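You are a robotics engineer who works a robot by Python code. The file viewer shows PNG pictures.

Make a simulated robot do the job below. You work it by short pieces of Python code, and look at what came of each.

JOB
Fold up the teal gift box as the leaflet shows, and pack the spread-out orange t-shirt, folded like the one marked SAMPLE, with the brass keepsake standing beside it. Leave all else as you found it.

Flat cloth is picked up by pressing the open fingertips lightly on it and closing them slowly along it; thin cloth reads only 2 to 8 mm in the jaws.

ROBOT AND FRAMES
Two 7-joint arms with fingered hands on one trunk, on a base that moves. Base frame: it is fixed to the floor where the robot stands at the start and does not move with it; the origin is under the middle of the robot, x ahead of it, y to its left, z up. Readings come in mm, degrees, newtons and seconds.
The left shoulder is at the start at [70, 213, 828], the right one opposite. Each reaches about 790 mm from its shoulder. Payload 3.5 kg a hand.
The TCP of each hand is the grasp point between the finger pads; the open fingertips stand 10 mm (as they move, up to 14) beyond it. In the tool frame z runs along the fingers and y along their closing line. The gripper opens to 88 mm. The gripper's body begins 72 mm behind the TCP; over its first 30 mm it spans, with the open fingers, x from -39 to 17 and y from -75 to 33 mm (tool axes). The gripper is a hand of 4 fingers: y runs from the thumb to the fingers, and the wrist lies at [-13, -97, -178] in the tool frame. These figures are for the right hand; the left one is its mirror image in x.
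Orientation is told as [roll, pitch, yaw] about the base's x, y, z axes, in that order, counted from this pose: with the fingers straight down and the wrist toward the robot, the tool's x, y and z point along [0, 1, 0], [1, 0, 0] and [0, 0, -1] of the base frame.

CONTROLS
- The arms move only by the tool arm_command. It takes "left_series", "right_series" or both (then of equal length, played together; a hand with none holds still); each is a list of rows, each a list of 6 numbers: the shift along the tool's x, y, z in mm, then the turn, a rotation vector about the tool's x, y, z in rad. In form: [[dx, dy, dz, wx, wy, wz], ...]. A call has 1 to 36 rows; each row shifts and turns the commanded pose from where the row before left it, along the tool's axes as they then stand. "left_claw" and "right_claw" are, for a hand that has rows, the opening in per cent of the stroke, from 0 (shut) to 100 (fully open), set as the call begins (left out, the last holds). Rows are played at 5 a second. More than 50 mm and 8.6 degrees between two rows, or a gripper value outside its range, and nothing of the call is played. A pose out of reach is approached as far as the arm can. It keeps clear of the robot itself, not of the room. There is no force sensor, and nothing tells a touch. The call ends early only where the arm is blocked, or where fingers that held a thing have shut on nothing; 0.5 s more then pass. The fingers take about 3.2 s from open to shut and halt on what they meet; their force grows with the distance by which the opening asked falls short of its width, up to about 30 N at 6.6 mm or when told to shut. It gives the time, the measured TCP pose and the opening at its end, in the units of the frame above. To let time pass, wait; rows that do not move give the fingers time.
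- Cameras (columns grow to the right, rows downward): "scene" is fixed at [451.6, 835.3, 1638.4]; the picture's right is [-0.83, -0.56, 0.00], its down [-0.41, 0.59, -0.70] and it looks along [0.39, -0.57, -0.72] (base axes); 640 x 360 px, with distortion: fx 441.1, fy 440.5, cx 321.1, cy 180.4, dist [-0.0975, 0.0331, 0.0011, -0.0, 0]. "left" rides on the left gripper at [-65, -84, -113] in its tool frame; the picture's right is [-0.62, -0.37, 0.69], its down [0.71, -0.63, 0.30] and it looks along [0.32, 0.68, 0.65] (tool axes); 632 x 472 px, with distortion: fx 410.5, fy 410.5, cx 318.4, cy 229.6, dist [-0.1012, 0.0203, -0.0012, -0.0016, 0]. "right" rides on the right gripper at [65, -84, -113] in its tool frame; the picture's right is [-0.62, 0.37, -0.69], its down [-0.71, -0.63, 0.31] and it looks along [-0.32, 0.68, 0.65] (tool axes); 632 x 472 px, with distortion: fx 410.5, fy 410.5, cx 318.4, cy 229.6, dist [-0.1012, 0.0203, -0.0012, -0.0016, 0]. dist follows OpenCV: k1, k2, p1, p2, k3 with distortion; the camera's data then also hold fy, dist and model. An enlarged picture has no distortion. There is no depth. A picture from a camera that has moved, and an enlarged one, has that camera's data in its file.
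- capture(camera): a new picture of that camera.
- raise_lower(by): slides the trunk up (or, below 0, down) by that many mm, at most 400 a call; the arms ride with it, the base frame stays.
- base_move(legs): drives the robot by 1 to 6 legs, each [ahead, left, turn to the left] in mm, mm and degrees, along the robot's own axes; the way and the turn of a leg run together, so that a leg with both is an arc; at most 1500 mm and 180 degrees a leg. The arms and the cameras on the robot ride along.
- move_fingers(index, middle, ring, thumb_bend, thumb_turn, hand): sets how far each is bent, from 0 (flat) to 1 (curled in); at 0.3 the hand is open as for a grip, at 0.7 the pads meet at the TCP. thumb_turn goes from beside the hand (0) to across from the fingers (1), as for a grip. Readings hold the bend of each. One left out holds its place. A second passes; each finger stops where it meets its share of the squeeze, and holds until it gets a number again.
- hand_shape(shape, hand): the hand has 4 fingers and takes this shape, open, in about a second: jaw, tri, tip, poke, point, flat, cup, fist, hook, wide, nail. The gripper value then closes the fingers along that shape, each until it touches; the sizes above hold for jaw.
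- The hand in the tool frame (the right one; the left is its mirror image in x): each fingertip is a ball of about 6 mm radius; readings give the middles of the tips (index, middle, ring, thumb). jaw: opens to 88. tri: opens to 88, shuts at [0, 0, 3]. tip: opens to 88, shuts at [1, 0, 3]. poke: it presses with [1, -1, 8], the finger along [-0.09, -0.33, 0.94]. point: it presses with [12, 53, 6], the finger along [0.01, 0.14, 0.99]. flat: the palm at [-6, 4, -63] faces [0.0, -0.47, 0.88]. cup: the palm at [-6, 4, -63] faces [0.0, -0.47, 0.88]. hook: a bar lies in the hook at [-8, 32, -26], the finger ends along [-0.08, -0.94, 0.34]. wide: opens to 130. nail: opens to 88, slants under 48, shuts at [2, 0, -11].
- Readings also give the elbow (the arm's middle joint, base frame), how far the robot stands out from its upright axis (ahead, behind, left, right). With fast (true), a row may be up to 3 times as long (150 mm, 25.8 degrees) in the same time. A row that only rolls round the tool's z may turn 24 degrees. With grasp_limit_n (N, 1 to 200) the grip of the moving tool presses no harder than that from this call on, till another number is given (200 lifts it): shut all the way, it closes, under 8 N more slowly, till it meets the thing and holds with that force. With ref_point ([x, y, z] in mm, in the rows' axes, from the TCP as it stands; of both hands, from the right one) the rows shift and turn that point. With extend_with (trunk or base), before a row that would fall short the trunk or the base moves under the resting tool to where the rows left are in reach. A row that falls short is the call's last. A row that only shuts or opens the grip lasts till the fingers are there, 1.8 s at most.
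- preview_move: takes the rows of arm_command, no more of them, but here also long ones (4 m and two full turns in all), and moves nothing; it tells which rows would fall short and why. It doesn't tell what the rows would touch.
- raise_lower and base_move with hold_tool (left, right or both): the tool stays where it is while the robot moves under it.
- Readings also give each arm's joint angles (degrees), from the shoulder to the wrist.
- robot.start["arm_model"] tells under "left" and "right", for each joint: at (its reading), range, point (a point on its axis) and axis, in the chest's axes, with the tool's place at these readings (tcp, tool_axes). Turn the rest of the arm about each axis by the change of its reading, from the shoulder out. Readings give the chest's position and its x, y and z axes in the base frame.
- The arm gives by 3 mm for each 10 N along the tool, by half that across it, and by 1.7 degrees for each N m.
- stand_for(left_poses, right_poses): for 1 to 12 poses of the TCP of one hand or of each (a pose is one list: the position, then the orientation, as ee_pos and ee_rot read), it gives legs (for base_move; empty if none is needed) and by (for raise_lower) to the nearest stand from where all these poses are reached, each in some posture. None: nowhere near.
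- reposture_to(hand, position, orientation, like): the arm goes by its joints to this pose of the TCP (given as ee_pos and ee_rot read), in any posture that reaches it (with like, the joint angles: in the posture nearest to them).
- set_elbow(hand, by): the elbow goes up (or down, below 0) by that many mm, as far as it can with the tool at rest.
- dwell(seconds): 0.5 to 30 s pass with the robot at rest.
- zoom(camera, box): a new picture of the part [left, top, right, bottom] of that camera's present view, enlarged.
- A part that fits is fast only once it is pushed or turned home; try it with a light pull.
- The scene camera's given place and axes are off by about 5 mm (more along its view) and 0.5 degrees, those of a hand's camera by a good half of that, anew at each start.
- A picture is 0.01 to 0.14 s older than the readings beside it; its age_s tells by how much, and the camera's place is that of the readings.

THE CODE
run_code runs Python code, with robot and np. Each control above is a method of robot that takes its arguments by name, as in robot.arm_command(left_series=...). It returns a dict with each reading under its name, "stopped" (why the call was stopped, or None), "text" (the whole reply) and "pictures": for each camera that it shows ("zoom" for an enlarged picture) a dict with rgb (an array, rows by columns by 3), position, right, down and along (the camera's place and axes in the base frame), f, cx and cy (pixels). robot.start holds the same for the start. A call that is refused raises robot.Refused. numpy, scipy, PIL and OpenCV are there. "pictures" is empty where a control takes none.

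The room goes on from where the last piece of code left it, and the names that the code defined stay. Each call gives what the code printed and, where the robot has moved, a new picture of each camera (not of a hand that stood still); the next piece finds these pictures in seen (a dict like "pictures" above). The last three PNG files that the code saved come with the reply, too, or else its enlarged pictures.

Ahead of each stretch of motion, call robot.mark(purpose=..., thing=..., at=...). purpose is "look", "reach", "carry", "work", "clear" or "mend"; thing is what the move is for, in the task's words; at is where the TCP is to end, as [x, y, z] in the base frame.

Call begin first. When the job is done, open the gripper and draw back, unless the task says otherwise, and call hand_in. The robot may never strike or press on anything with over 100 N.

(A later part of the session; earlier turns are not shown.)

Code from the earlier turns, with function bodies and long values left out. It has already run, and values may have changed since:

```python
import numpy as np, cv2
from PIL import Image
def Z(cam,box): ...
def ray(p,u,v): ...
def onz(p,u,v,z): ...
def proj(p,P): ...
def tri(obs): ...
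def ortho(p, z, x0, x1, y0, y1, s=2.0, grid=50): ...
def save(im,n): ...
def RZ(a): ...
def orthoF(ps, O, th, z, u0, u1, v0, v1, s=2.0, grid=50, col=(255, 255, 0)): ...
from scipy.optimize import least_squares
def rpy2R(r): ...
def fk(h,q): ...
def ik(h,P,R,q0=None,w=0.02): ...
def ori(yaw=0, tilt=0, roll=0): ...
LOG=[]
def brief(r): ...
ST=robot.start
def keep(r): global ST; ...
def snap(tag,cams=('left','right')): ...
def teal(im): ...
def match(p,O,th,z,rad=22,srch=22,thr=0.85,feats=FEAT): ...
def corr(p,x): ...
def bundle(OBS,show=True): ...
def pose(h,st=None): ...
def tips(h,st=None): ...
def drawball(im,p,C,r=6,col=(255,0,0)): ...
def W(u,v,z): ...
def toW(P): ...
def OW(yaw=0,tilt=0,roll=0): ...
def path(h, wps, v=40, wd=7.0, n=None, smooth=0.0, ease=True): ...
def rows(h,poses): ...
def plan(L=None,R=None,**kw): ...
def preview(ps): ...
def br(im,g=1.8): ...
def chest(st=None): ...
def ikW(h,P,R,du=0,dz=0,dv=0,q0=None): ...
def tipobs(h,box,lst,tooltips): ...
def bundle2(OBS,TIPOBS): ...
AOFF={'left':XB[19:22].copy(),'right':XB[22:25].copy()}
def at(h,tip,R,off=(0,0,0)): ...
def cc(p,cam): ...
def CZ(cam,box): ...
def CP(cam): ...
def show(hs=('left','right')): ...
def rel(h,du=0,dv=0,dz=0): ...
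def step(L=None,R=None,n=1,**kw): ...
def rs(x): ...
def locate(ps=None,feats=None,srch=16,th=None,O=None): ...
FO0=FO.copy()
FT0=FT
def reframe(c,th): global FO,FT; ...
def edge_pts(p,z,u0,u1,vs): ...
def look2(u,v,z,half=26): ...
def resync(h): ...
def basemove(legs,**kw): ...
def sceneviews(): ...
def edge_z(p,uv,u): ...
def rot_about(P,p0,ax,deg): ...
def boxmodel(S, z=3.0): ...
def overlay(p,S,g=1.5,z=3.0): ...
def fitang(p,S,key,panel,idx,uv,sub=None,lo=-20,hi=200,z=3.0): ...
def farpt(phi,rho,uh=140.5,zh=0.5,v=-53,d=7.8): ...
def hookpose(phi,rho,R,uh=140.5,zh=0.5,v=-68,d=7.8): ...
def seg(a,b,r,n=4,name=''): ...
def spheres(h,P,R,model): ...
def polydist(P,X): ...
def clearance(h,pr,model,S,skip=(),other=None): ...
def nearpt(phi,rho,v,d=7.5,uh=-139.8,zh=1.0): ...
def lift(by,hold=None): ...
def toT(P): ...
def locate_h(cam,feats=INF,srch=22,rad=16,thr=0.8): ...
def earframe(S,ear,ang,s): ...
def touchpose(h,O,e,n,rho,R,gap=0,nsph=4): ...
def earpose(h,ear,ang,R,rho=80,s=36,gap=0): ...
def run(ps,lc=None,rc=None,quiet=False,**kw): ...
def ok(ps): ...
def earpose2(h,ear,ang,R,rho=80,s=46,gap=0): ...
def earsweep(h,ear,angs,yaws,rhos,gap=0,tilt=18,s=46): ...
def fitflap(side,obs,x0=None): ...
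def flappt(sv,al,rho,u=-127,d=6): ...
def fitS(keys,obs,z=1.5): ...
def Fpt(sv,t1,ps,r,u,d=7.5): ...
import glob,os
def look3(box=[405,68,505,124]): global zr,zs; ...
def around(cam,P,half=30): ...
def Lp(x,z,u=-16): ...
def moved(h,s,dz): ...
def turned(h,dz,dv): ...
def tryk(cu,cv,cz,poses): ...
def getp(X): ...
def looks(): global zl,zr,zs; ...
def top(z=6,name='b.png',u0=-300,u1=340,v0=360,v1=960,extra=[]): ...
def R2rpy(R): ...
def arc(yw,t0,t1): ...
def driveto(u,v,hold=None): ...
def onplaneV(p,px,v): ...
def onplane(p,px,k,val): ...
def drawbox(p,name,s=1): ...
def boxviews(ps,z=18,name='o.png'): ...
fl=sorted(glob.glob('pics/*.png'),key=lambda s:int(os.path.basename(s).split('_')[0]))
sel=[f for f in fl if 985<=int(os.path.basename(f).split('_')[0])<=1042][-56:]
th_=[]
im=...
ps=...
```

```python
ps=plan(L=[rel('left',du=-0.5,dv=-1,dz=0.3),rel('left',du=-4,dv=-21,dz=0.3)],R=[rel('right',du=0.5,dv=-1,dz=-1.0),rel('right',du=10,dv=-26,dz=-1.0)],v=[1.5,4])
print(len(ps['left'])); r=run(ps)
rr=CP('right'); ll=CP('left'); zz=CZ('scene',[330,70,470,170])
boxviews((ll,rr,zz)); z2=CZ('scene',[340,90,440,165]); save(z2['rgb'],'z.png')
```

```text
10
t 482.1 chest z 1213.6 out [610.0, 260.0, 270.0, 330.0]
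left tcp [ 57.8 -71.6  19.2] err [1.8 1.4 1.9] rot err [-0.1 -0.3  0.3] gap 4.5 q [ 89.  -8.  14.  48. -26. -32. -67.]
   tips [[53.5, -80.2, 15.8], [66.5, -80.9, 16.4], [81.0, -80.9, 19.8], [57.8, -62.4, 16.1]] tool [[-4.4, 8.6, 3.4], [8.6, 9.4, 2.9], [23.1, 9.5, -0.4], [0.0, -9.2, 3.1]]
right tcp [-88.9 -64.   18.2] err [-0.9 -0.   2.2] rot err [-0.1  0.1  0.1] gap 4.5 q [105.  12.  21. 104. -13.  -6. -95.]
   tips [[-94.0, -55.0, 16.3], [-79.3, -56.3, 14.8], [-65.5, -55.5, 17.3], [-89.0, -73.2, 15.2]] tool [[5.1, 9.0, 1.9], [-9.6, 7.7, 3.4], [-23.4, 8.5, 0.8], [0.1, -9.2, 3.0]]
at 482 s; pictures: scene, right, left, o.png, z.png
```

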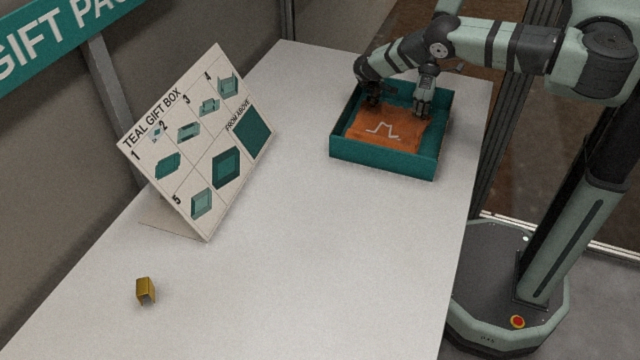

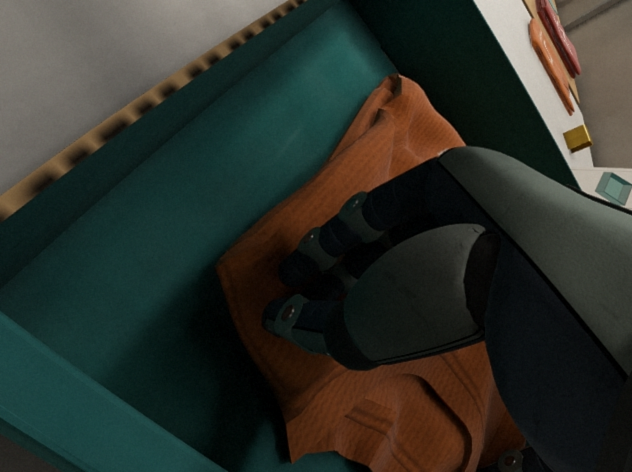

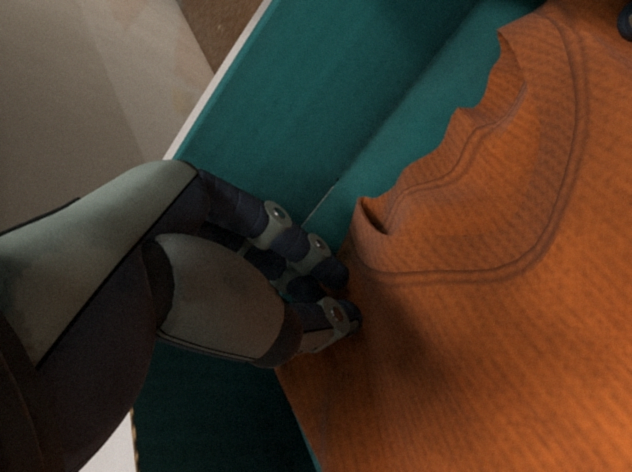

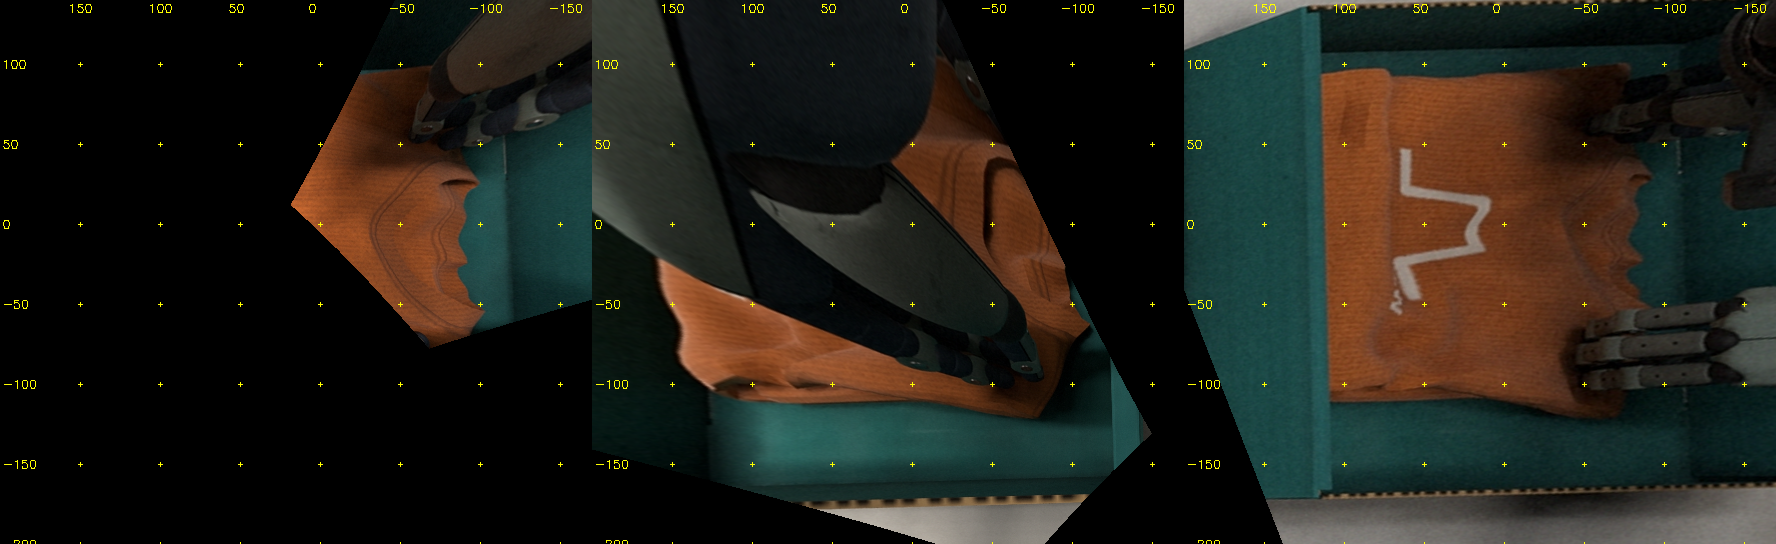

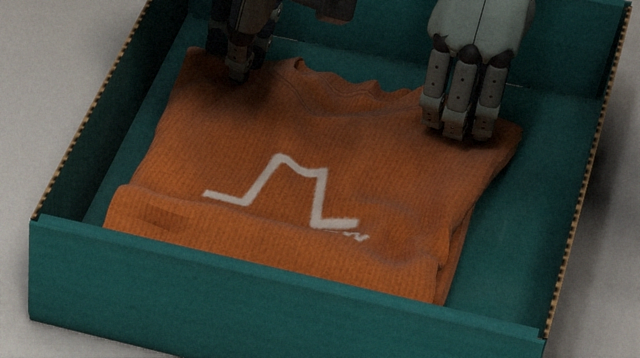

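```python
robot.mark(purpose='work',thing='press the fold of the t-shirt flat',at=[float(x) for x in W(55,106,20)])
ps=plan(L=[rel('left',dz=30),at('left',(56,0,72),OW(-90,0)),at('left',(55,75,72),OW(-90,0)),at('left',(55,94,60),OW(-90,0))],
        R=[rel('right',dz=30),at('right',(-70,0,72),OW(90,0)),at('right',(-48,75,72),OW(90,0)),at('right',(-45,94,60),OW(90,0))],v=[12,25,25,15],smooth=0.6)
print(len(ps['left']))
if ok(ps): r=run(ps)
rr=CP('right'); ll=CP('left'); zz=CZ('scene',[330,70,470,170])
boxviews((ll,rr,zz))
```

```text
12
t 485.7 chest z 1214.3 out [600.0, 260.0, 320.0, 270.0]
left tcp [55.  95.  60.9] err [0.  1.  0.9] rot err [-0.4 -0.2  0.4] gap 6.1 q [102.  10.   6.  67. -36. -34. -78.]
   tips [[50.7, 86.3, 57.6], [63.7, 85.6, 58.1], [78.2, 85.7, 61.5], [55.1, 103.3, 59.0]] tool [[-4.4, 8.6, 3.4], [8.6, 9.4, 2.9], [23.1, 9.5, -0.4], [0.1, -8.3, 1.9]]
right tcp [-46.4  94.7  60.7] err [-1.4  0.7  0.7] rot err [-0.3  0.1  0.1] gap 5.1 q [105.  -8.  34.  83.  -4. -13. -74.]
   tips [[-51.5, 103.7, 58.7], [-37.5, 103.9, 58.2], [-23.0, 103.3, 59.8], [-46.5, 85.5, 57.7]] tool [[5.1, 9.0, 1.9], [-8.9, 9.2, 2.4], [-23.4, 8.5, 0.8], [0.1, -9.2, 3.0]]
at 486 s; pictures: scene, right, left, o.png
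```

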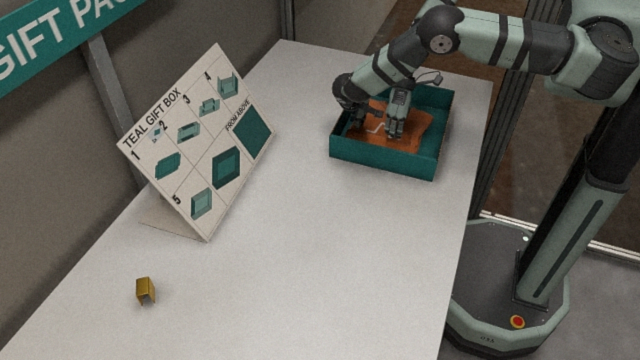

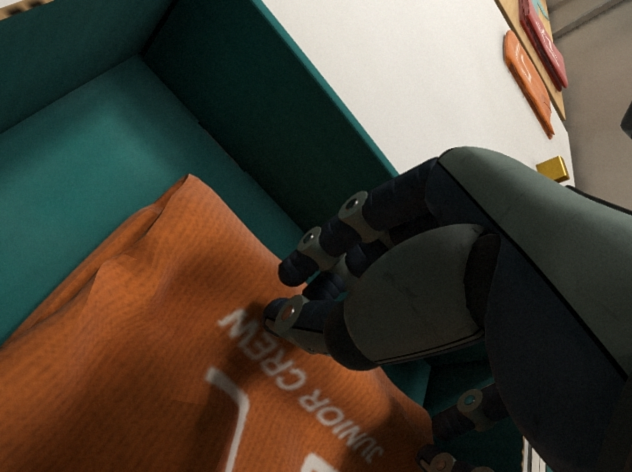

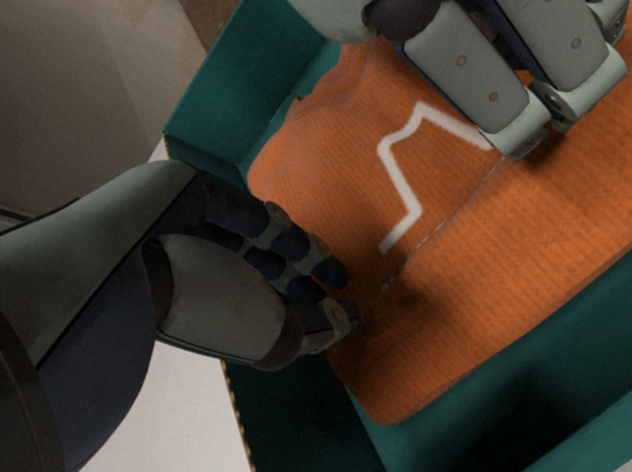

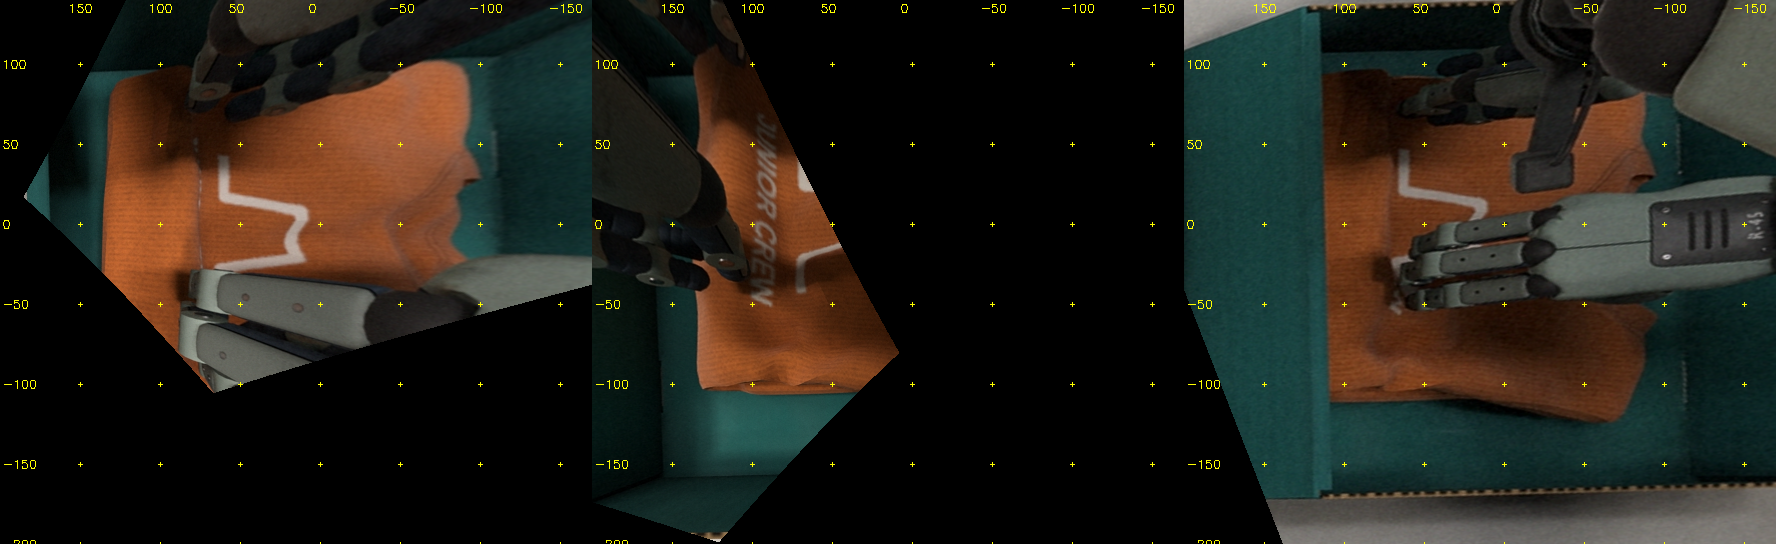

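```python
ps=plan(L=[at('left',(55,94,42),OW(-90,0)),at('left',(55,101,24),OW(-90,0)),at('left',(55,106,20),OW(-90,0))],
        R=[at('right',(-45,94,42),OW(90,0)),at('right',(-45,101,24),OW(90,0)),at('right',(-45,106,20),OW(90,0))],v=[10,5,3])
print(len(ps['left'])); r=run(ps)
rr=CP('right'); ll=CP('left'); zz=CZ('scene',[330,70,470,170])
boxviews((ll,rr,zz))
```

```text
10
t 488.2 chest z 1214.3 out [600.0, 260.0, 330.0, 280.0]
left tcp [ 54.7 106.5  21.3] err [-0.3  0.5  1.3] rot err [-0.5 -0.3  0.4] gap 5.4 q [ 94.  11.   7.  60. -36. -35. -79.]
   tips [[49.9, 97.7, 18.3], [63.4, 99.4, 18.8], [77.8, 96.8, 21.3], [54.4, 115.7, 18.0]] tool [[-4.8, 8.8, 3.1], [8.7, 7.2, 2.6], [23.1, 9.9, 0.2], [-0.2, -9.2, 3.2]]
right tcp [-46.  106.   20.9] err [-1.   0.   0.9] rot err [-0.3 -0.   0.1] gap 4.8 q [ 97. -11.  32.  76.  -5. -13. -76.]
   tips [[-51.3, 113.4, 17.9], [-37.1, 115.2, 18.4], [-22.6, 114.6, 20.0], [-46.1, 96.8, 17.9]] tool [[5.3, 7.4, 2.9], [-8.9, 9.2, 2.4], [-23.4, 8.5, 0.8], [0.1, -9.2, 3.0]]
at 488 s; pictures: scene, right, left, o.png
```

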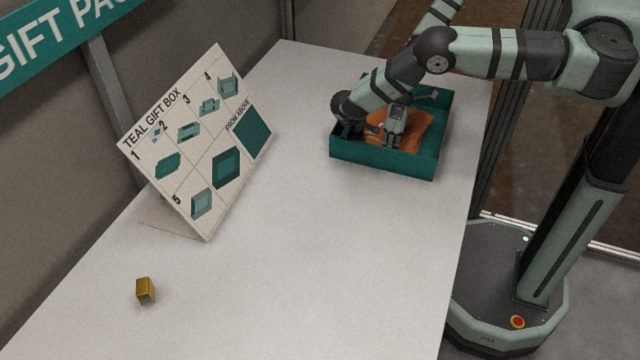

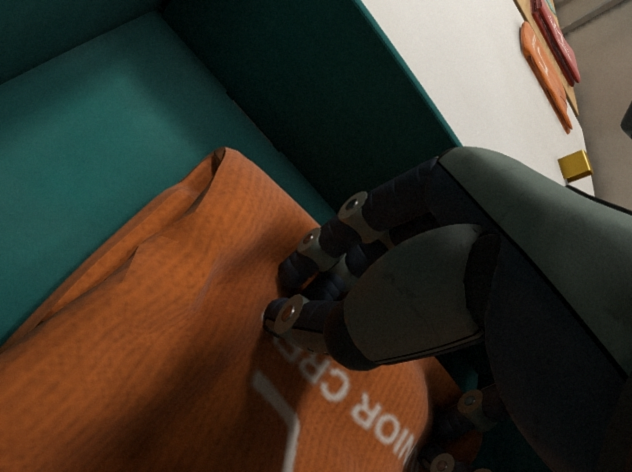

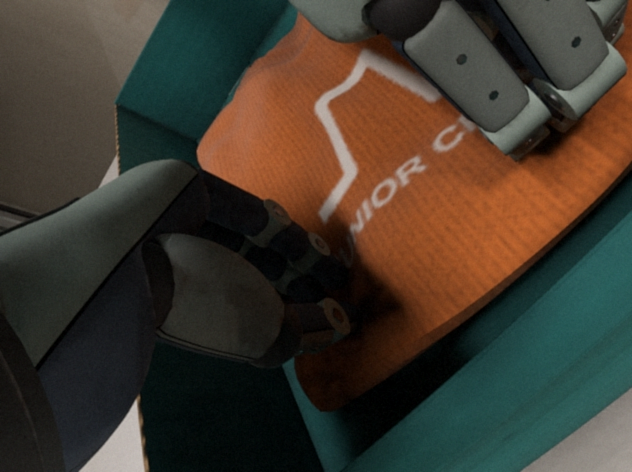

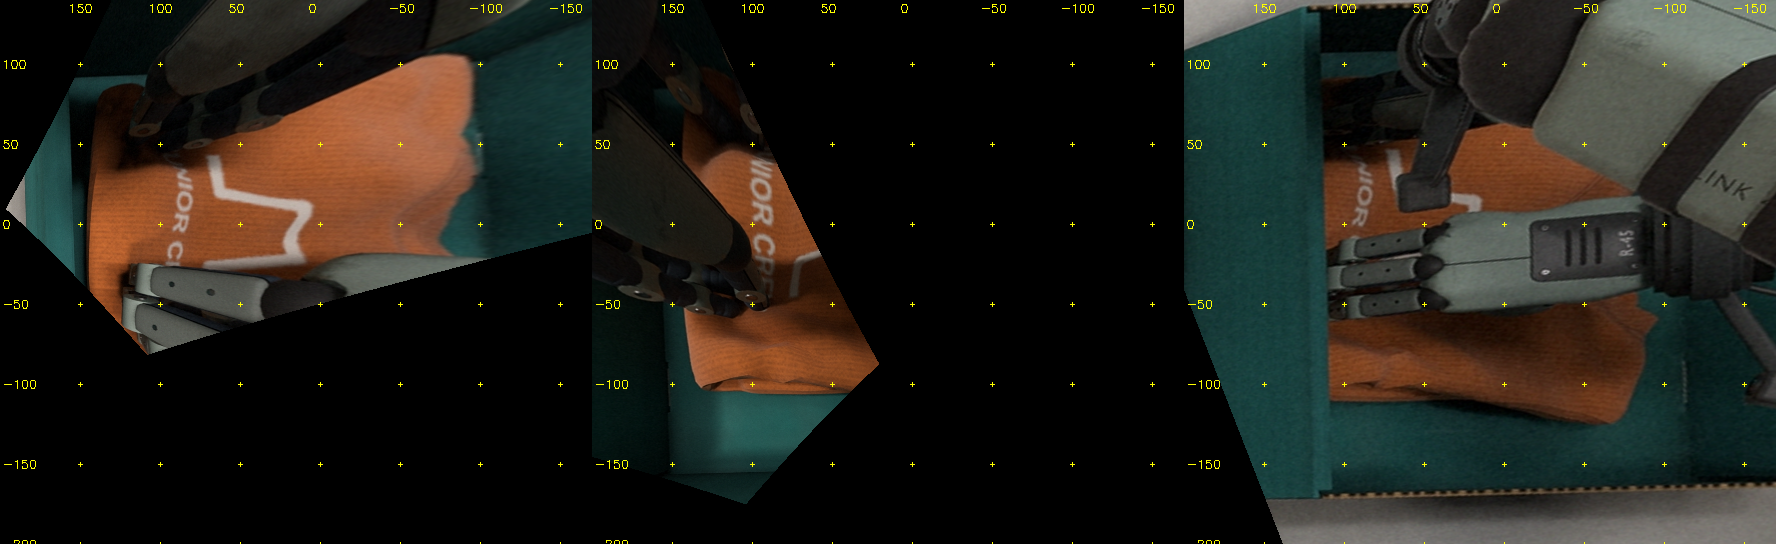

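```python
vis=[]
for L_ in LOG:
    if 'chest position' in L_:
        cc_=np.array(L_['chest position'],float); t_=toW(cc_); A_c=np.array(L_['chest axes'],float)
        k_=(int(round(t_[0]/5)*5),int(round(t_[1]/10)*10),int(round(cc_[2]/20)*20))
        if not vis or vis[-1]!=k_: vis.append(k_)
print(vis); print(FO0, np.degrees(FT0))
c,A=chest(); cT=toW(c)
for cu,cv,cz in [(-440,860,1150),(-425,860,1150),(-425,800,1150),(-425,740,1150),(-425,860,1100),(-410,800,1150)]:
    print(cu,cv,cz); tryk(cu,cv,cz,[('right',(305,729,26),OW(35,0)),('right',(305,729,110),OW(35,0))])
for cu,cv,cz in [(-425,500,1150),(-425,440,1150),(-425,400,1100)]:
    print(cu,cv,cz); tryk(cu,cv,cz,[('left',(305,729,26),OW(35,0)),('left',(305,729,110),OW(35,0))])
```

```text
[(-820, 310, 1160), (-515, 60, 1160), (-510, 60, 1160), (-515, 60, 1160), (-695, 60, 1160), (-690, 60, 1160), (-695, 60, 1160), (-690, 60, 1160), (-695, 60, 1160), (-695, 60, 1240), (-695, 150, 1240), (-695, 150, 1180), (-695, 150, 1240), (-690, 150, 1240), (-695, 150, 1240), (-690, 150, 1240), (-695, 150, 1240), (-690, 150, 1240), (-530, 190, 1240), (-535, 190, 1240), (-530, 190, 1240), (-535, 180, 1240), (-430, 600, 1240), (-430, 600, 1160), (-435, 600, 1160), (-430, 600, 1160), (-430, 600, 1220), (-555, 600, 1220), (-560, 600, 1220), (-555, 600, 1220), (-560, 600, 1220), (-555, 600, 1220), (-485, 740, 1220), (-485, 750, 1220), (-485, 740, 1220), (-485, 470, 1220), (-485, -30, 1220), (-485, -20, 1220), (-485, -30, 1220), (-485, -20, 1220)]
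[ 868.34419789 -121.24176888  802.1       ] 12.65424814738816
-440 860 1150
   right (305, 729, 26) [ 82.   1.  27.  11.  -0. -40. -47.] 26.2 elbow [-83. 654. 279.]
   right (305, 729, 110) [ 90.   1.  24.  11.  -0. -48. -42.] 14.1 elbow [-77. 653. 319.]
-425 860 1150
   right (305, 729, 26) [ 81.   1.  27.  11.  -0. -41. -47.] 13.4 elbow [-69. 654. 278.]
   right (305, 729, 110) [ 90.   1.  23.  12.  -1. -49. -42.] 1.3 elbow [-61. 652. 321.]
-425 800 1150
   right (305, 729, 26) [ 82.  -5.  22.  11.  -0. -38. -40.] 17.2 elbow [-71. 623. 278.]
   right (305, 729, 110) [ 90.  -5.  20.  11.  -0. -46. -36.] 5.0 elbow [-64. 623. 320.]
-425 740 1150
   right (305, 729, 26) [ 82. -11.  17.  11.  -0. -35. -32.] 26.2 elbow [-76. 591. 279.]
   right (305, 729, 110) [ 90. -11.  17.  11.  -0. -44. -29.] 13.9 elbow [-69. 592. 319.]
-425 860 1100
   right (305, 729, 26) [ 86.   1.  25.  11.  -0. -46. -44.] 5.0 elbow [-64. 653. 253.]
   right (305, 729, 110) [ 98.   2.  19.  18.  -6. -50. -35.] 0.1 elbow [-60. 644. 310.]
-410 800 1150
   right (305, 729, 26) [ 82.  -5.  22.  11.  -0. -39. -39.] 4.5 elbow [-56. 623. 278.]
   right (305, 729, 110) [ 99.  -3.  12.  30. -10. -37. -25.] 0.0 elbow [-46. 608. 366.]
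-425 500 1150
   left (305, 729, 26) [ 81.  -6. -29.  12.   1. -43.  51.] 3.1 elbow [-70. 698. 274.]
   left (305, 729, 110) [ 98.  -7.  -5.  29.  23. -38.  23.] 0.1 elbow [-63. 680. 357.]
-425 440 1150
   left (305, 729, 26) [ 81.   1. -25.  12.   1. -40.  44.] 3.3 elbow [-70. 668. 274.]
   left (305, 729, 110) [ 98.  -0.  -3.  29.  21. -35.  18.] 0.0 elbow [-61. 653. 360.]
-425 400 1100
   left (305, 729, 26) [ 90.   4. -10.  20.  13. -38.  23.] 0.1 elbow [-63. 638. 269.]
   left (305, 729, 110) [103.   4.  -4.  30.  19. -39.  14.] 0.0 elbow [-64. 635. 338.]
at 488 s; pictures: none, as the robot has not moved
```

```python
print(ST['robot x, y, heading'],ST['chest position'],ST['trunk travel left (down, up)'])
rx=ST['robot x, y, heading']; print(toW(np.array([rx[0],rx[1],0.])))
sc=CP('scene'); im=cv2.resize(np.ascontiguousarray(sc['rgb']),None,fx=2.5,fy=2.5,interpolation=cv2.INTER_CUBIC)
im=np.clip(im.astype(float)*1.5,0,255).astype(np.uint8)
ax=toW(np.array([rx[0],rx[1],0.]))
for du,col in ((0,(255,255,0)),(100,(255,0,255)),(-100,(0,255,255))):
    for z in range(0,1300,50):
        P=W(ax[0]+du,ax[1],z-FO0[2]); x=np.ravel(proj(sc,P))*2.5
        if 0<=x[0]<im.shape[1] and 0<=x[1]<im.shape[0]:
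            cv2.circle(im,(int(x[0]),int(x[1])),3,col,-1)
            if z%200==0: cv2.putText(im,str(z),(int(x[0])+4,int(x[1])),0,0.45,col,1)
save(im[:,800:],'o.png'); print(toW(np.array(sc['position'])))
print(robot.stand_for(left_poses=[list(map(float,at('left',(305,729,26),OW(35,0))[0]))+list(map(float,R2rpy(OW(35,0))))]))
```

```text
[395.6, -255.2, 12.7] [400.5, -251.4, 1214.3] [-777.0, 63.0]
[-490.60698741  -27.1416327  -802.1       ]
[-190.6192716  1015.51805896  828.17213267]
{'stopped': None, 'text': 'legs: [[225.0, 300.0, 0.0]]\nby: -100.0', 'legs': [[225.0, 300.0, 0.0]], 'by': -100.0, 'pictures': {}}
at 488 s; pictures: scene, o.png
```

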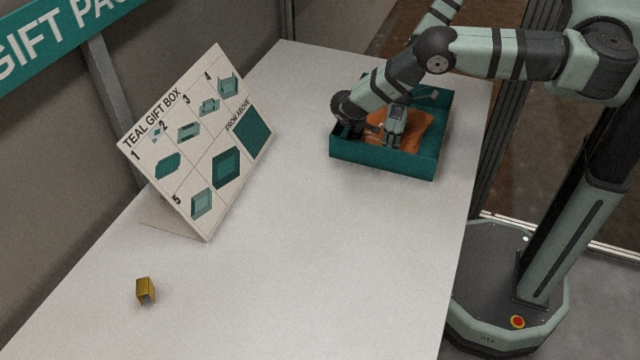

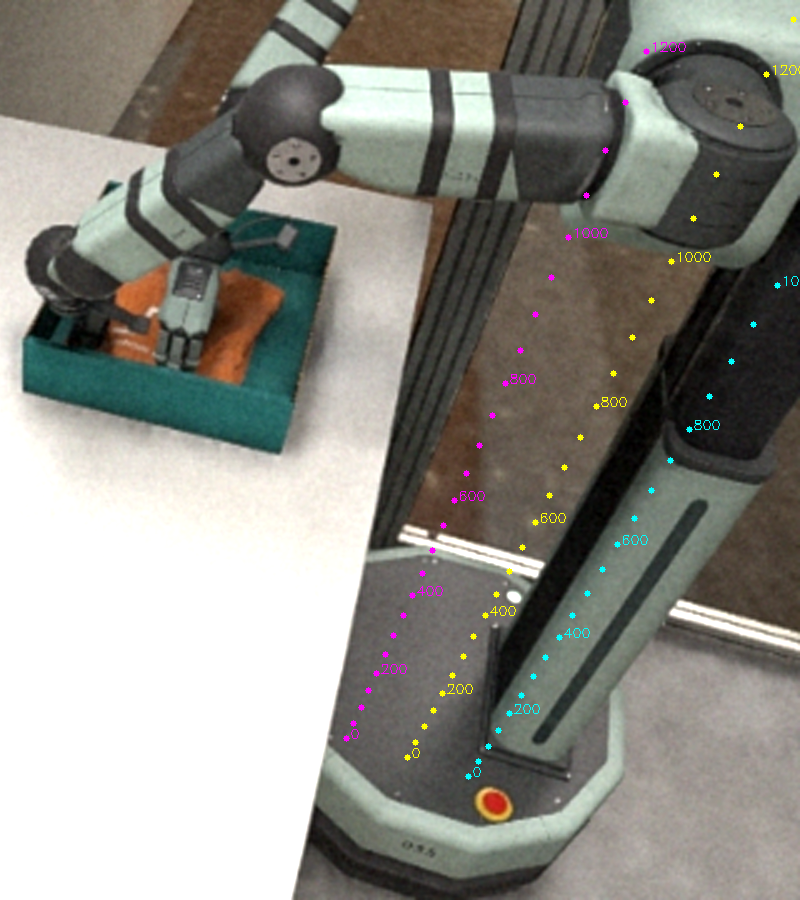

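```python
c,A=chest(); cT=toW(c)
for cu,cv,cz in [(-380,400,1213),(-360,400,1213),(-350,380,1213),(-340,350,1213),(-380,400,1160)]:
    print(cu,cv,cz); tryk(cu,cv,cz,[('left',(305,729,26),OW(35,0)),('left',(305,729,110),OW(35,0)),('left',(cu+530,cv+300,170),OW(35,0))])
for cu,cv,cz in [(-560,60,1213),(-560,0,1213),(-520,0,1213),(-560,120,1213)]:
    print(cu,cv,cz); tryk(cu,cv,cz,[('left',(-140,80,26),OW(-90,0)),('left',(-140,80,150),OW(-90,0)),('right',(cu+400,cv-200,260),OW(40,0))])
```

```text
-380 400 1213
   left (305, 729, 26) [ 85.   7.   9.  33.  23. -15.  11.] 0.0 elbow [-22. 645. 357.]
   left (305, 729, 110) [102.   9.  10.  51.  27. -13.   9.] 0.0 elbow [-21. 656. 443.]
   left (150, 700, 170) [134.  11.   6. 109.  29.  10.  24.] 0.0 elbow [-83. 665. 591.]
-360 400 1213
   left (305, 729, 26) [91. 10. 13. 47. 25. -6. 10.] 0.0 elbow [ -0. 659. 388.]
   left (305, 729, 110) [106.  11.  11.  61.  28.  -8.  10.] 0.0 elbow [ -5. 665. 465.]
   left (170, 700, 170) [134.  11.   6. 109.  29.  10.  24.] 0.0 elbow [-63. 665. 591.]
-350 380 1213
   left (305, 729, 26) [93. 13. 12. 51. 24. -4.  9.] 0.0 elbow [  8. 654. 397.]
   left (305, 729, 110) [108.  14.  10.  64.  26.  -6.   9.] 0.0 elbow [  0. 660. 472.]
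   left (180, 680, 170) [134.  11.   6. 109.  29.  10.  24.] 0.0 elbow [-53. 645. 591.]
-340 350 1213
   left (305, 729, 26) [94. 17. 11. 53. 21. -3.  7.] 0.0 elbow [ 13. 644. 402.]
   left (305, 729, 110) [109.  18.   8.  66.  23.  -5.   7.] 0.0 elbow [  4. 648. 476.]
   left (190, 650, 170) [134.  11.   6. 109.  29.  10.  24.] 0.0 elbow [-43. 615. 591.]
-380 400 1160
   left (305, 729, 26) [ 97.   9.  11.  46.  26. -13.   9.] 0.0 elbow [-18. 654. 363.]
   left (305, 729, 110) [110.   9.   9.  56.  28. -16.   9.] 0.0 elbow [-28. 657. 431.]
   left (150, 700, 170) [143.  10.   5. 111.  29.   3.  22.] 0.0 elbow [-112.  661.  572.]
-560 60 1213
   left (-140, 80, 26) [107.  -3.   7.  96. -31.  -6. -80.] 0.0 elbow [-202.  252.  467.]
   left (-140, 80, 150) [128.   4.  15. 109. -23. -15. -77.] 0.0 elbow [-241.  285.  569.]
   right (-160, -140, 260) [167.  23.  -8. 136. -10.  -6. -55.] 0.0 elbow [-404. -273.  668.]
-560 0 1213
   left (-140, 80, 26) [107.   4.   3.  98. -34.  -9. -88.] 0.0 elbow [-202.  232.  470.]
   left (-140, 80, 150) [129.  10.   8. 111. -26. -18. -84.] 0.0 elbow [-249.  262.  573.]
   right (-160, -200, 260) [167.  23.  -8. 136. -10.  -6. -55.] 0.0 elbow [-404. -333.  668.]
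-520 0 1213
   left (-140, 80, 26) [109.   6.   5. 108. -31.  -3. -93.] 0.0 elbow [-165.  244.  477.]
   left (-140, 80, 150) [132.  14.  11. 121. -20. -13. -89.] 0.0 elbow [-219.  281.  581.]
   right (-120, -200, 260) [167.  23.  -8. 136. -10.  -6. -55.] 0.0 elbow [-364. -333.  668.]
-560 120 1213
   left (-140, 80, 26) [106. -11.  11.  91. -28.  -4. -72.] 0.0 elbow [-207.  270.  461.]
   left (-140, 80, 150) [126.  -4.  21. 104. -21. -12. -69.] 0.0 elbow [-239.  303.  562.]
   right (-160, -80, 260) [167.  23.  -8. 136. -10.  -6. -55.] 0.0 elbow [-404. -213.  668.]
at 488 s; pictures: none, as the robot has not moved
```

```python
ps=plan(L=[rel('left',dv=2,dz=-2)],R=[rel('right',dv=2,dz=-2.5)],n=2,ease=False); r=run(ps,quiet=True)
robot.mark(purpose='reach',thing='brass keepsake',at=[float(x) for x in W(45,290,170)])
ps=plan(L=[at('left',(55,107,50),OW(-90,0)),at('left',(55,112,125),OW(-85,0)),at('left',(50,200,165),OW(-30,0)),at('left',(45,290,170),OW(35,0))],
        R=[at('right',(-45,107,50),OW(90,0)),at('right',(-45,95,125),OW(88,0)),at('right',(-40,-60,180),OW(65,0)),at('right',(-35,-215,200),OW(40,0))],v=[15,28,40,40],wd=7.5,smooth=0.8)
print(len(ps['left']))
if ok(ps): r=run(ps,lc=62,rc=62)
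zz=CZ('scene',[330,70,470,170]); boxviews((zz,)); z2=CZ('scene',[340,90,440,165]); save(z2['rgb'],'z.png')
```

```text
23
!! stopped in row 23 (right hand): the arm was blocked; the commanded pose is now the measured one
STOPPED stopped in row 23 (right hand): the arm was blocked; the commanded pose is now the measured one
t 494.4 chest z 1213.5 out [590.0, 260.0, 360.0, 460.0]
left tcp [ 43.9 281.8 170.6] err [-1.1 -8.2  0.6] rot err [-0.2 -0.7 -6.2] gap 52.5 q [136.  13.   3. 111.  23.  13.  16.]
   tips [[75.4, 293.2, 167.5], [67.9, 305.5, 168.0], [62.7, 318.5, 170.8], [14.6, 265.4, 168.9]] tool [[-5.2, 33.1, 3.5], [9.2, 32.5, 2.8], [23.1, 34.2, -0.1], [-0.2, -33.6, 1.4]]
right tcp [ -37.4 -192.2  199.3] err [-2.4 22.8 -0.7] rot err [-0.2  0.4  3.6] gap 54.7 q [144.  37.  16. 125.   8.   0. -61.]
   tips [[-16.6, -165.7, 196.3], [-6.5, -176.6, 196.3], [2.4, -185.7, 198.1], [-61.9, -215.8, 197.0]] tool [[4.8, 33.4, 2.8], [-10.1, 33.2, 2.7], [-22.8, 33.3, 0.9], [-0.2, -34.0, 2.5]]
at 494 s; pictures: scene, right, left, o.png, z.png
```

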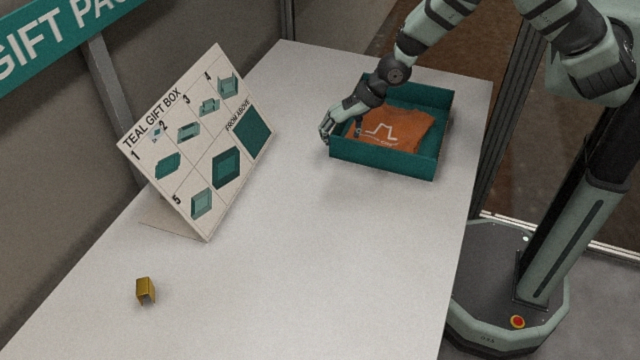

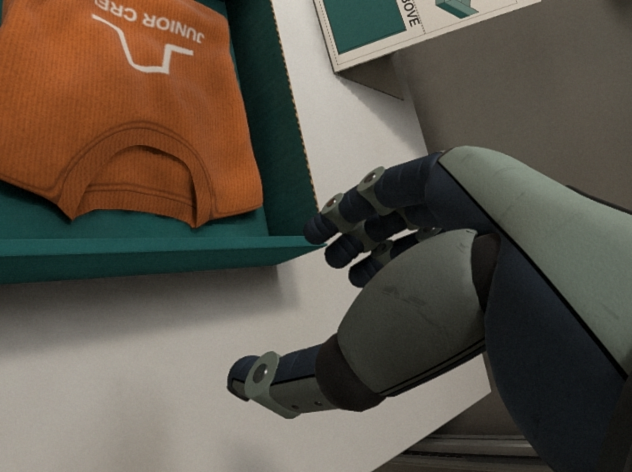

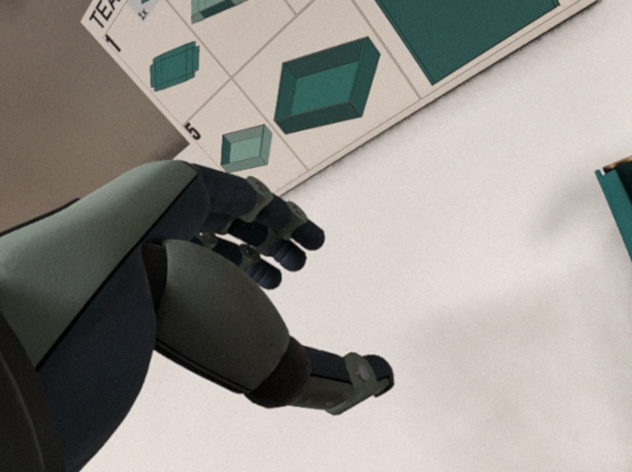

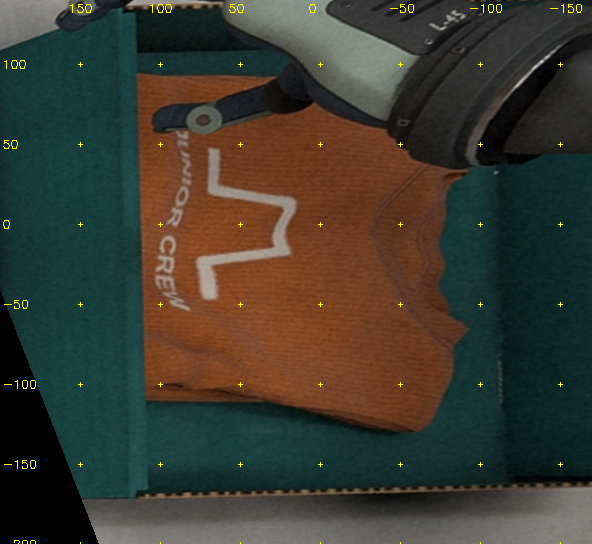

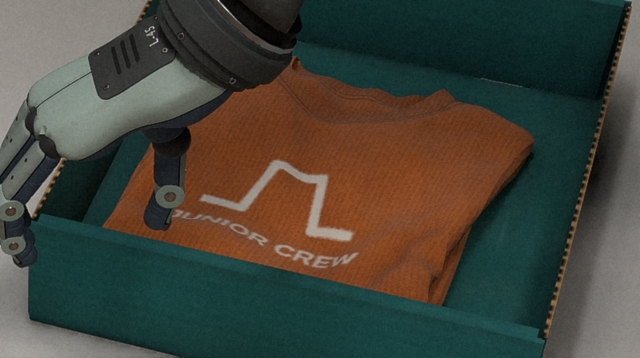

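```python
print(r['text']); print(toW(np.array(ST['right_elbow'],float)), toW(np.array(ST['left_elbow'],float)))
c,A=chest(); print([toW(c+A@p).round() for p in fk('right',np.array(ST['right_joint angles'],float))[2]])
rr=CP('right'); boxviews((rr,zz)); z3=CZ('right',[0,0,330,250]); save(z3['rgb'],'z3.png')
```

```text
t: 494.4
left_ee_pos: [849.3, 165.0, 967.9]
left_ee_rot: [-0.6, -0.5, 41.5]
left_finger_gap: 52.5
left_shape: jaw
left_bend: [0.46, 0.45, 0.45, 0.47, 1.0]
left_fingertips: [[-5.2, 33.1, 3.5], [9.2, 32.5, 2.8], [23.1, 34.2, -0.1], [-0.2, -33.6, 1.4]]
left_joint angles: [135.5, 13.4, 3.3, 111.3, 22.7, 13.0, 15.9]
left_elbow: [620.0, 84.0, 1398.9]
right_ee_pos: [875.5, -320.0, 1004.8]
right_ee_rot: [0.1, 0.4, 56.3]
right_finger_gap: 54.7
right_shape: jaw
right_bend: [0.45, 0.45, 0.46, 0.45, 1.0]
right_fingertips: [[4.8, 33.4, 2.8], [-10.1, 33.2, 2.7], [-22.8, 33.3, 0.9], [-0.2, -34.0, 2.5]]
right_joint angles: [144.5, 36.7, 16.1, 125.2, 8.0, 0.2, -60.7]
right_elbow: [708.2, -574.8, 1394.0]
left joints allow a turn about the tool's z of: [250.0, -220.0]
right joints allow a turn about the tool's z of: [260.0, -160.0]
trunk travel left (down, up): [-777.0, 63.0]
robot x, y, heading: [395.6, -255.1, 12.7]
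stands out: [590.0, 260.0, 360.0, 460.0]
chest position: [400.0, -251.6, 1213.5]
chest axes: [[0.9755, 0.2201, -0.0029], [-0.2201, 0.9755, -0.0005], [0.0028, 0.0011, 1.0]]
stopped in row 23 (right hand): the arm was blocked; the commanded pose is now the measured one
[-255.6139699  -407.45887096  591.9       ] [-197.35013445  254.66045777  596.8       ]
[array([-417., -170.,  412.]), array([-417., -238.,  412.]), array([-376., -290.,  469.]), array([-254., -407.,  592.]), array([-129., -301.,  440.]), array([ -98., -271.,  382.]), array([ -74., -248.,  338.])]
at 494 s; pictures: o.png, z3.png
```

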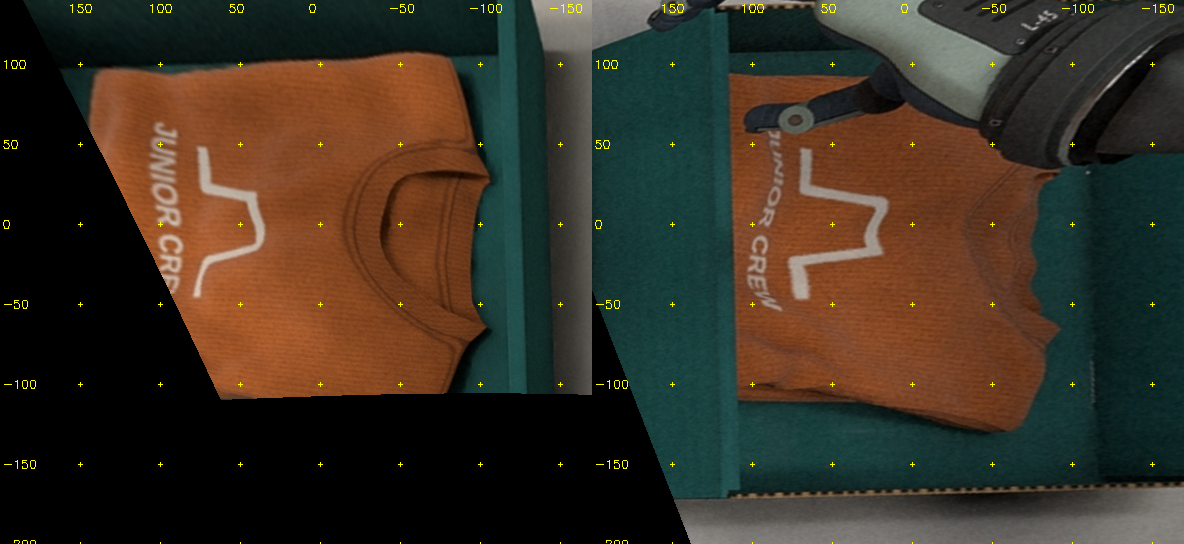

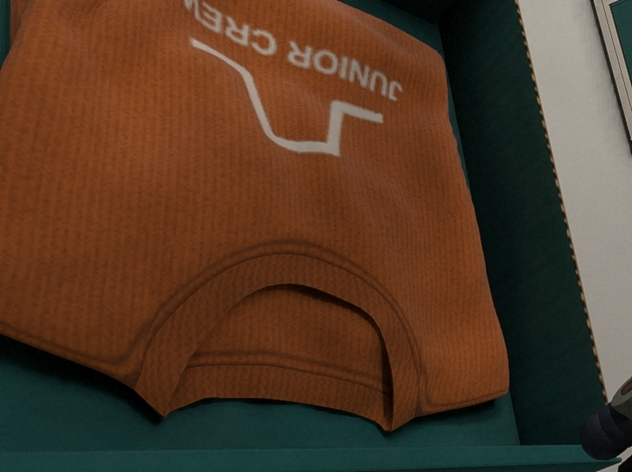

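```python
robot.mark(purpose='reach',thing='brass keepsake',at=[float(x) for x in W(155,708,170)])
r=driveto(-375,400); print(r['stands out']); show()
```

```text
stopped None chest in table frame [-375.6  401.5  411.5] -0.17
[590.0, 260.0, 360.0, 460.0]
left tcp [154.6 705.6 171.8] err [-0.4 -0.1  1.6] rot err [0.1 0.  0. ] gap 52.5 q [136.  13.   3. 111.  23.  13.  16.]
   tips [[186.2, 716.9, 168.7], [178.8, 729.2, 169.2], [173.6, 742.3, 172.0], [125.2, 689.3, 170.1]] tool [[-5.2, 33.1, 3.5], [9.2, 32.5, 2.8], [23.1, 34.2, -0.1], [-0.2, -33.6, 1.4]]
right tcp [ 72.4 231.9 199. ] err [ 0.6 -0.1  0.1] rot err [ 0.1 -0.   0. ] gap 54.7 q [144.  37.  16. 125.   8.   0. -61.]
   tips [[93.3, 258.4, 196.0], [103.4, 247.4, 196.1], [112.2, 238.3, 197.8], [47.8, 208.4, 196.7]] tool [[4.8, 33.4, 2.8], [-10.1, 33.2, 2.7], [-22.8, 33.3, 0.9], [-0.2, -34.0, 2.5]]
at 497 s; pictures: scene, right, left
```

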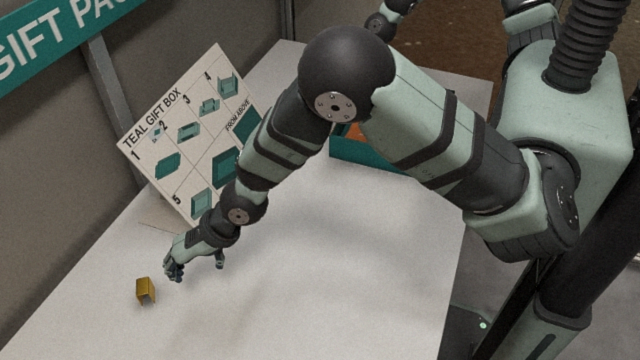

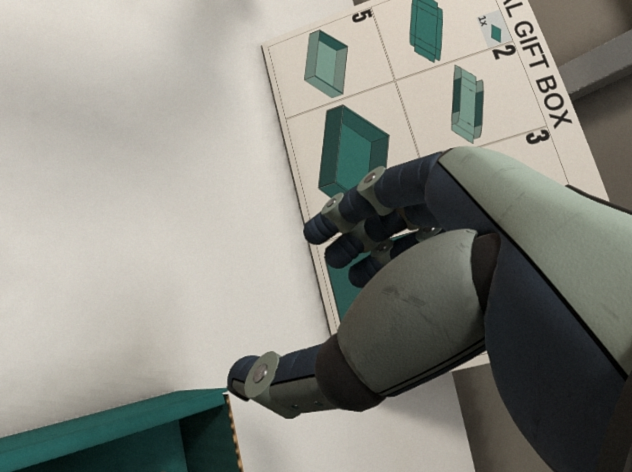

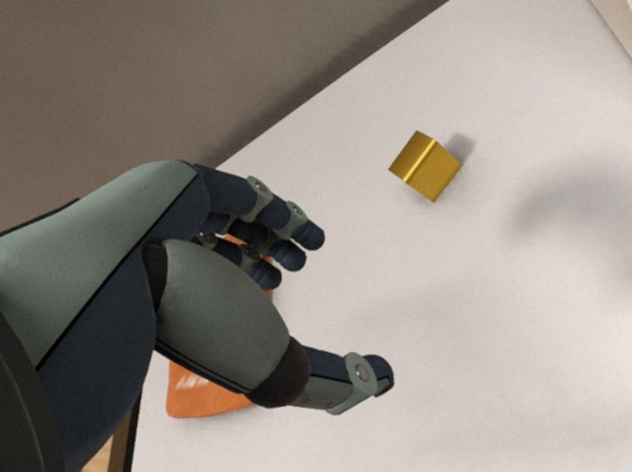

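```python
k1=CZ('left',[365,115,485,215]); save(k1['rgb'],'l.png')
k2=CZ('scene',[95,262,200,320]); save(k2['rgb'],'z.png')
```

```text
at 497 s; pictures: l.png, z.png
```

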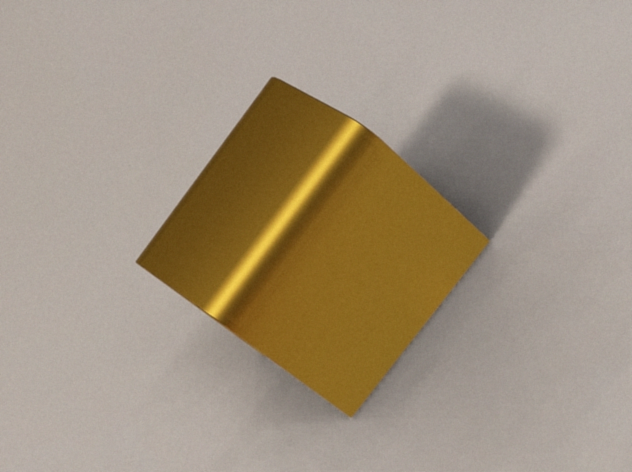

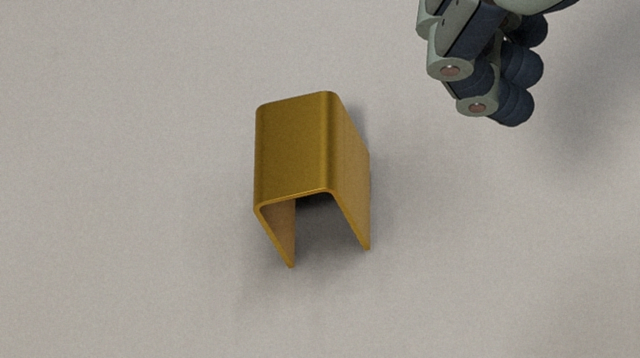

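```python
def kpt(x,sa,sb,top_,off=(0,0)):
    u,v,th,w,l,h=x[:6]; a=np.array([np.cos(th),np.sin(th)]); b=np.array([-np.sin(th),np.cos(th)])
    p=np.array([u,v])+a*sa*l/2+b*sb*w/2+off; return W(p[0],p[1],h*top_)
obsL=[((1,-1,0),(490,239)),((-1,-1,0),(352,418)),((1,-1,1),(366,120)),((-1,-1,1),(212,315)),((1,1,1),(272,73)),((-1,1,1),(132,260))]
obsS=[((1,-1,0),(370,153)),((-1,-1,0),(370,250)),((-1,1,0),(290,268)),((1,-1,1),(333,89)),((1,1,1),(254,105)),((-1,-1,1),(329,187)),((-1,1,1),(252,204))]
def rs_(x):
    e=[np.ravel(proj(k1,kpt(x,*s)))[:2]-np.array(p) for s,p in obsL]+[np.ravel(proj(k2,kpt(x,*s,off=x[6:8])))[:2]-np.array(p) for s,p in obsS]
    return np.concatenate(e)
s_=least_squares(rs_,[305,729,np.radians(-55),27,38,40,0,0]); KX=s_.x
print(KX[:2].round(1),np.degrees(KX[2]).round(1),KX[3:].round(1),np.abs(s_.fun).max().round(1), AOFF)
```

```text
[305.2 729.3] -53.6 [25.2 39.7 45.2  9.8 -2. ] 4.2 {'left': array([ 0.13092844, -1.71865251,  4.82771121]), 'right': array([-1.57003514,  3.01160592, -3.41566994])}
at 497 s; pictures: none, as the robot has not moved
```

```python
RK=OW(90+np.degrees(KX[2]),0)
robot.mark(purpose='reach',thing='brass keepsake',at=[float(x) for x in at('left',(KX[0],KX[1],30),RK,(6,0,0))[0]])
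ps=plan(L=[at('left',(270,725,130),RK,(6,0,0)),at('left',(KX[0],KX[1],82),RK,(6,0,0))],v=[30,18],smooth=0.8)
if ok(ps): r=run(ps)
ll=CP('left'); P_=np.ravel(proj(ll,W(KX[0],KX[1],22))); print(P_)
k3=CZ('left',[int(P_[0]-90),int(P_[1]-80),int(P_[0]+90),int(P_[1]+80)])
def drawk(p,x,name):
    im=np.ascontiguousarray(p['rgb']).copy()
    for sa in (-1,1):
        for sb in (-1,1):
            for t in (0,1):
                q_=np.ravel(proj(p,kpt(x,sa,sb,t))); cv2.circle(im,(int(q_[0]),int(q_[1])),3,(255,0,255),-1)
    save(im,name)
drawk(k3,KX,'z.png')
```

```text
t 500.3 chest z 1213.6 out [740.0, 260.0, 380.0, 460.0]
left tcp [309.3 726.7  82.9] err [0.5 2.2 0.9] rot err [-0.1 -0.1 -0. ] gap 52.5 q [ 99.   6.   5.  50.  23. -14.  16.]
   tips [[339.0, 742.1, 79.4], [330.0, 753.4, 80.1], [323.2, 765.6, 83.0], [282.4, 706.6, 81.5]] tool [[-5.2, 33.1, 3.5], [9.2, 32.5, 2.8], [23.1, 34.2, -0.1], [-0.2, -33.6, 1.4]]
[411.4867087  330.63158038]
at 500 s; pictures: scene, left, z.png
```

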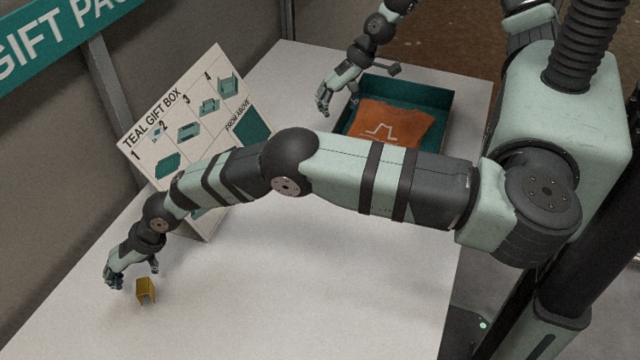

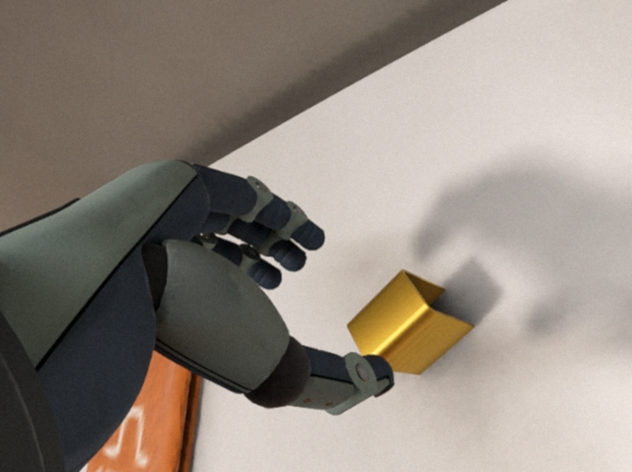

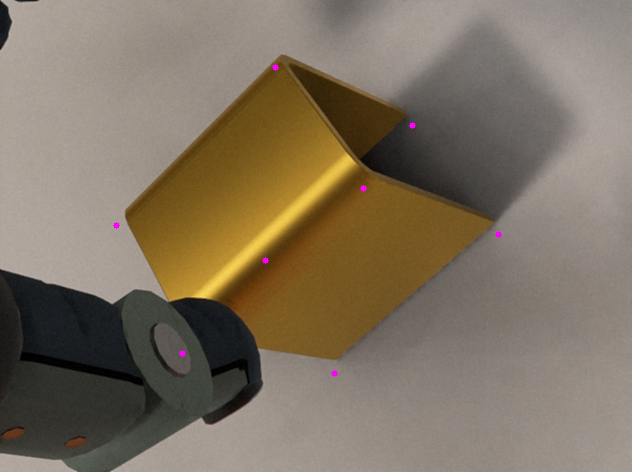

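```python
obs3=[((1,-1,0),(496,222)),((-1,-1,0),(337,360)),((1,1,0),(408,112)),((1,1,1),(280,50)),((1,-1,1),(365,172)),((-1,1,1),(121,212))]
def rs2(x):
    e=[np.ravel(proj(k3,kpt(x,*s)))[:2]-np.array(p) for s,p in obs3]+[np.ravel(proj(k1,kpt(x,*s,off=x[8:10])))[:2]-np.array(p) for s,p in obsL]+[np.ravel(proj(k2,kpt(x,*s,off=x[6:8])))[:2]-np.array(p) for s,p in obsS]
    return np.concatenate(e)
s_=least_squares(rs2,list(KX)+[0,0]); KX=s_.x
print(KX[:2].round(1),np.degrees(KX[2]).round(1),KX[3:].round(1),np.abs(s_.fun).max().round(1))
```

```text
[307.7 729.2] -53.5 [25.4 39.7 44.7  7.5 -2.  -2.2  0.3] 4.6
at 500 s; pictures: none, as the robot has not moved
```

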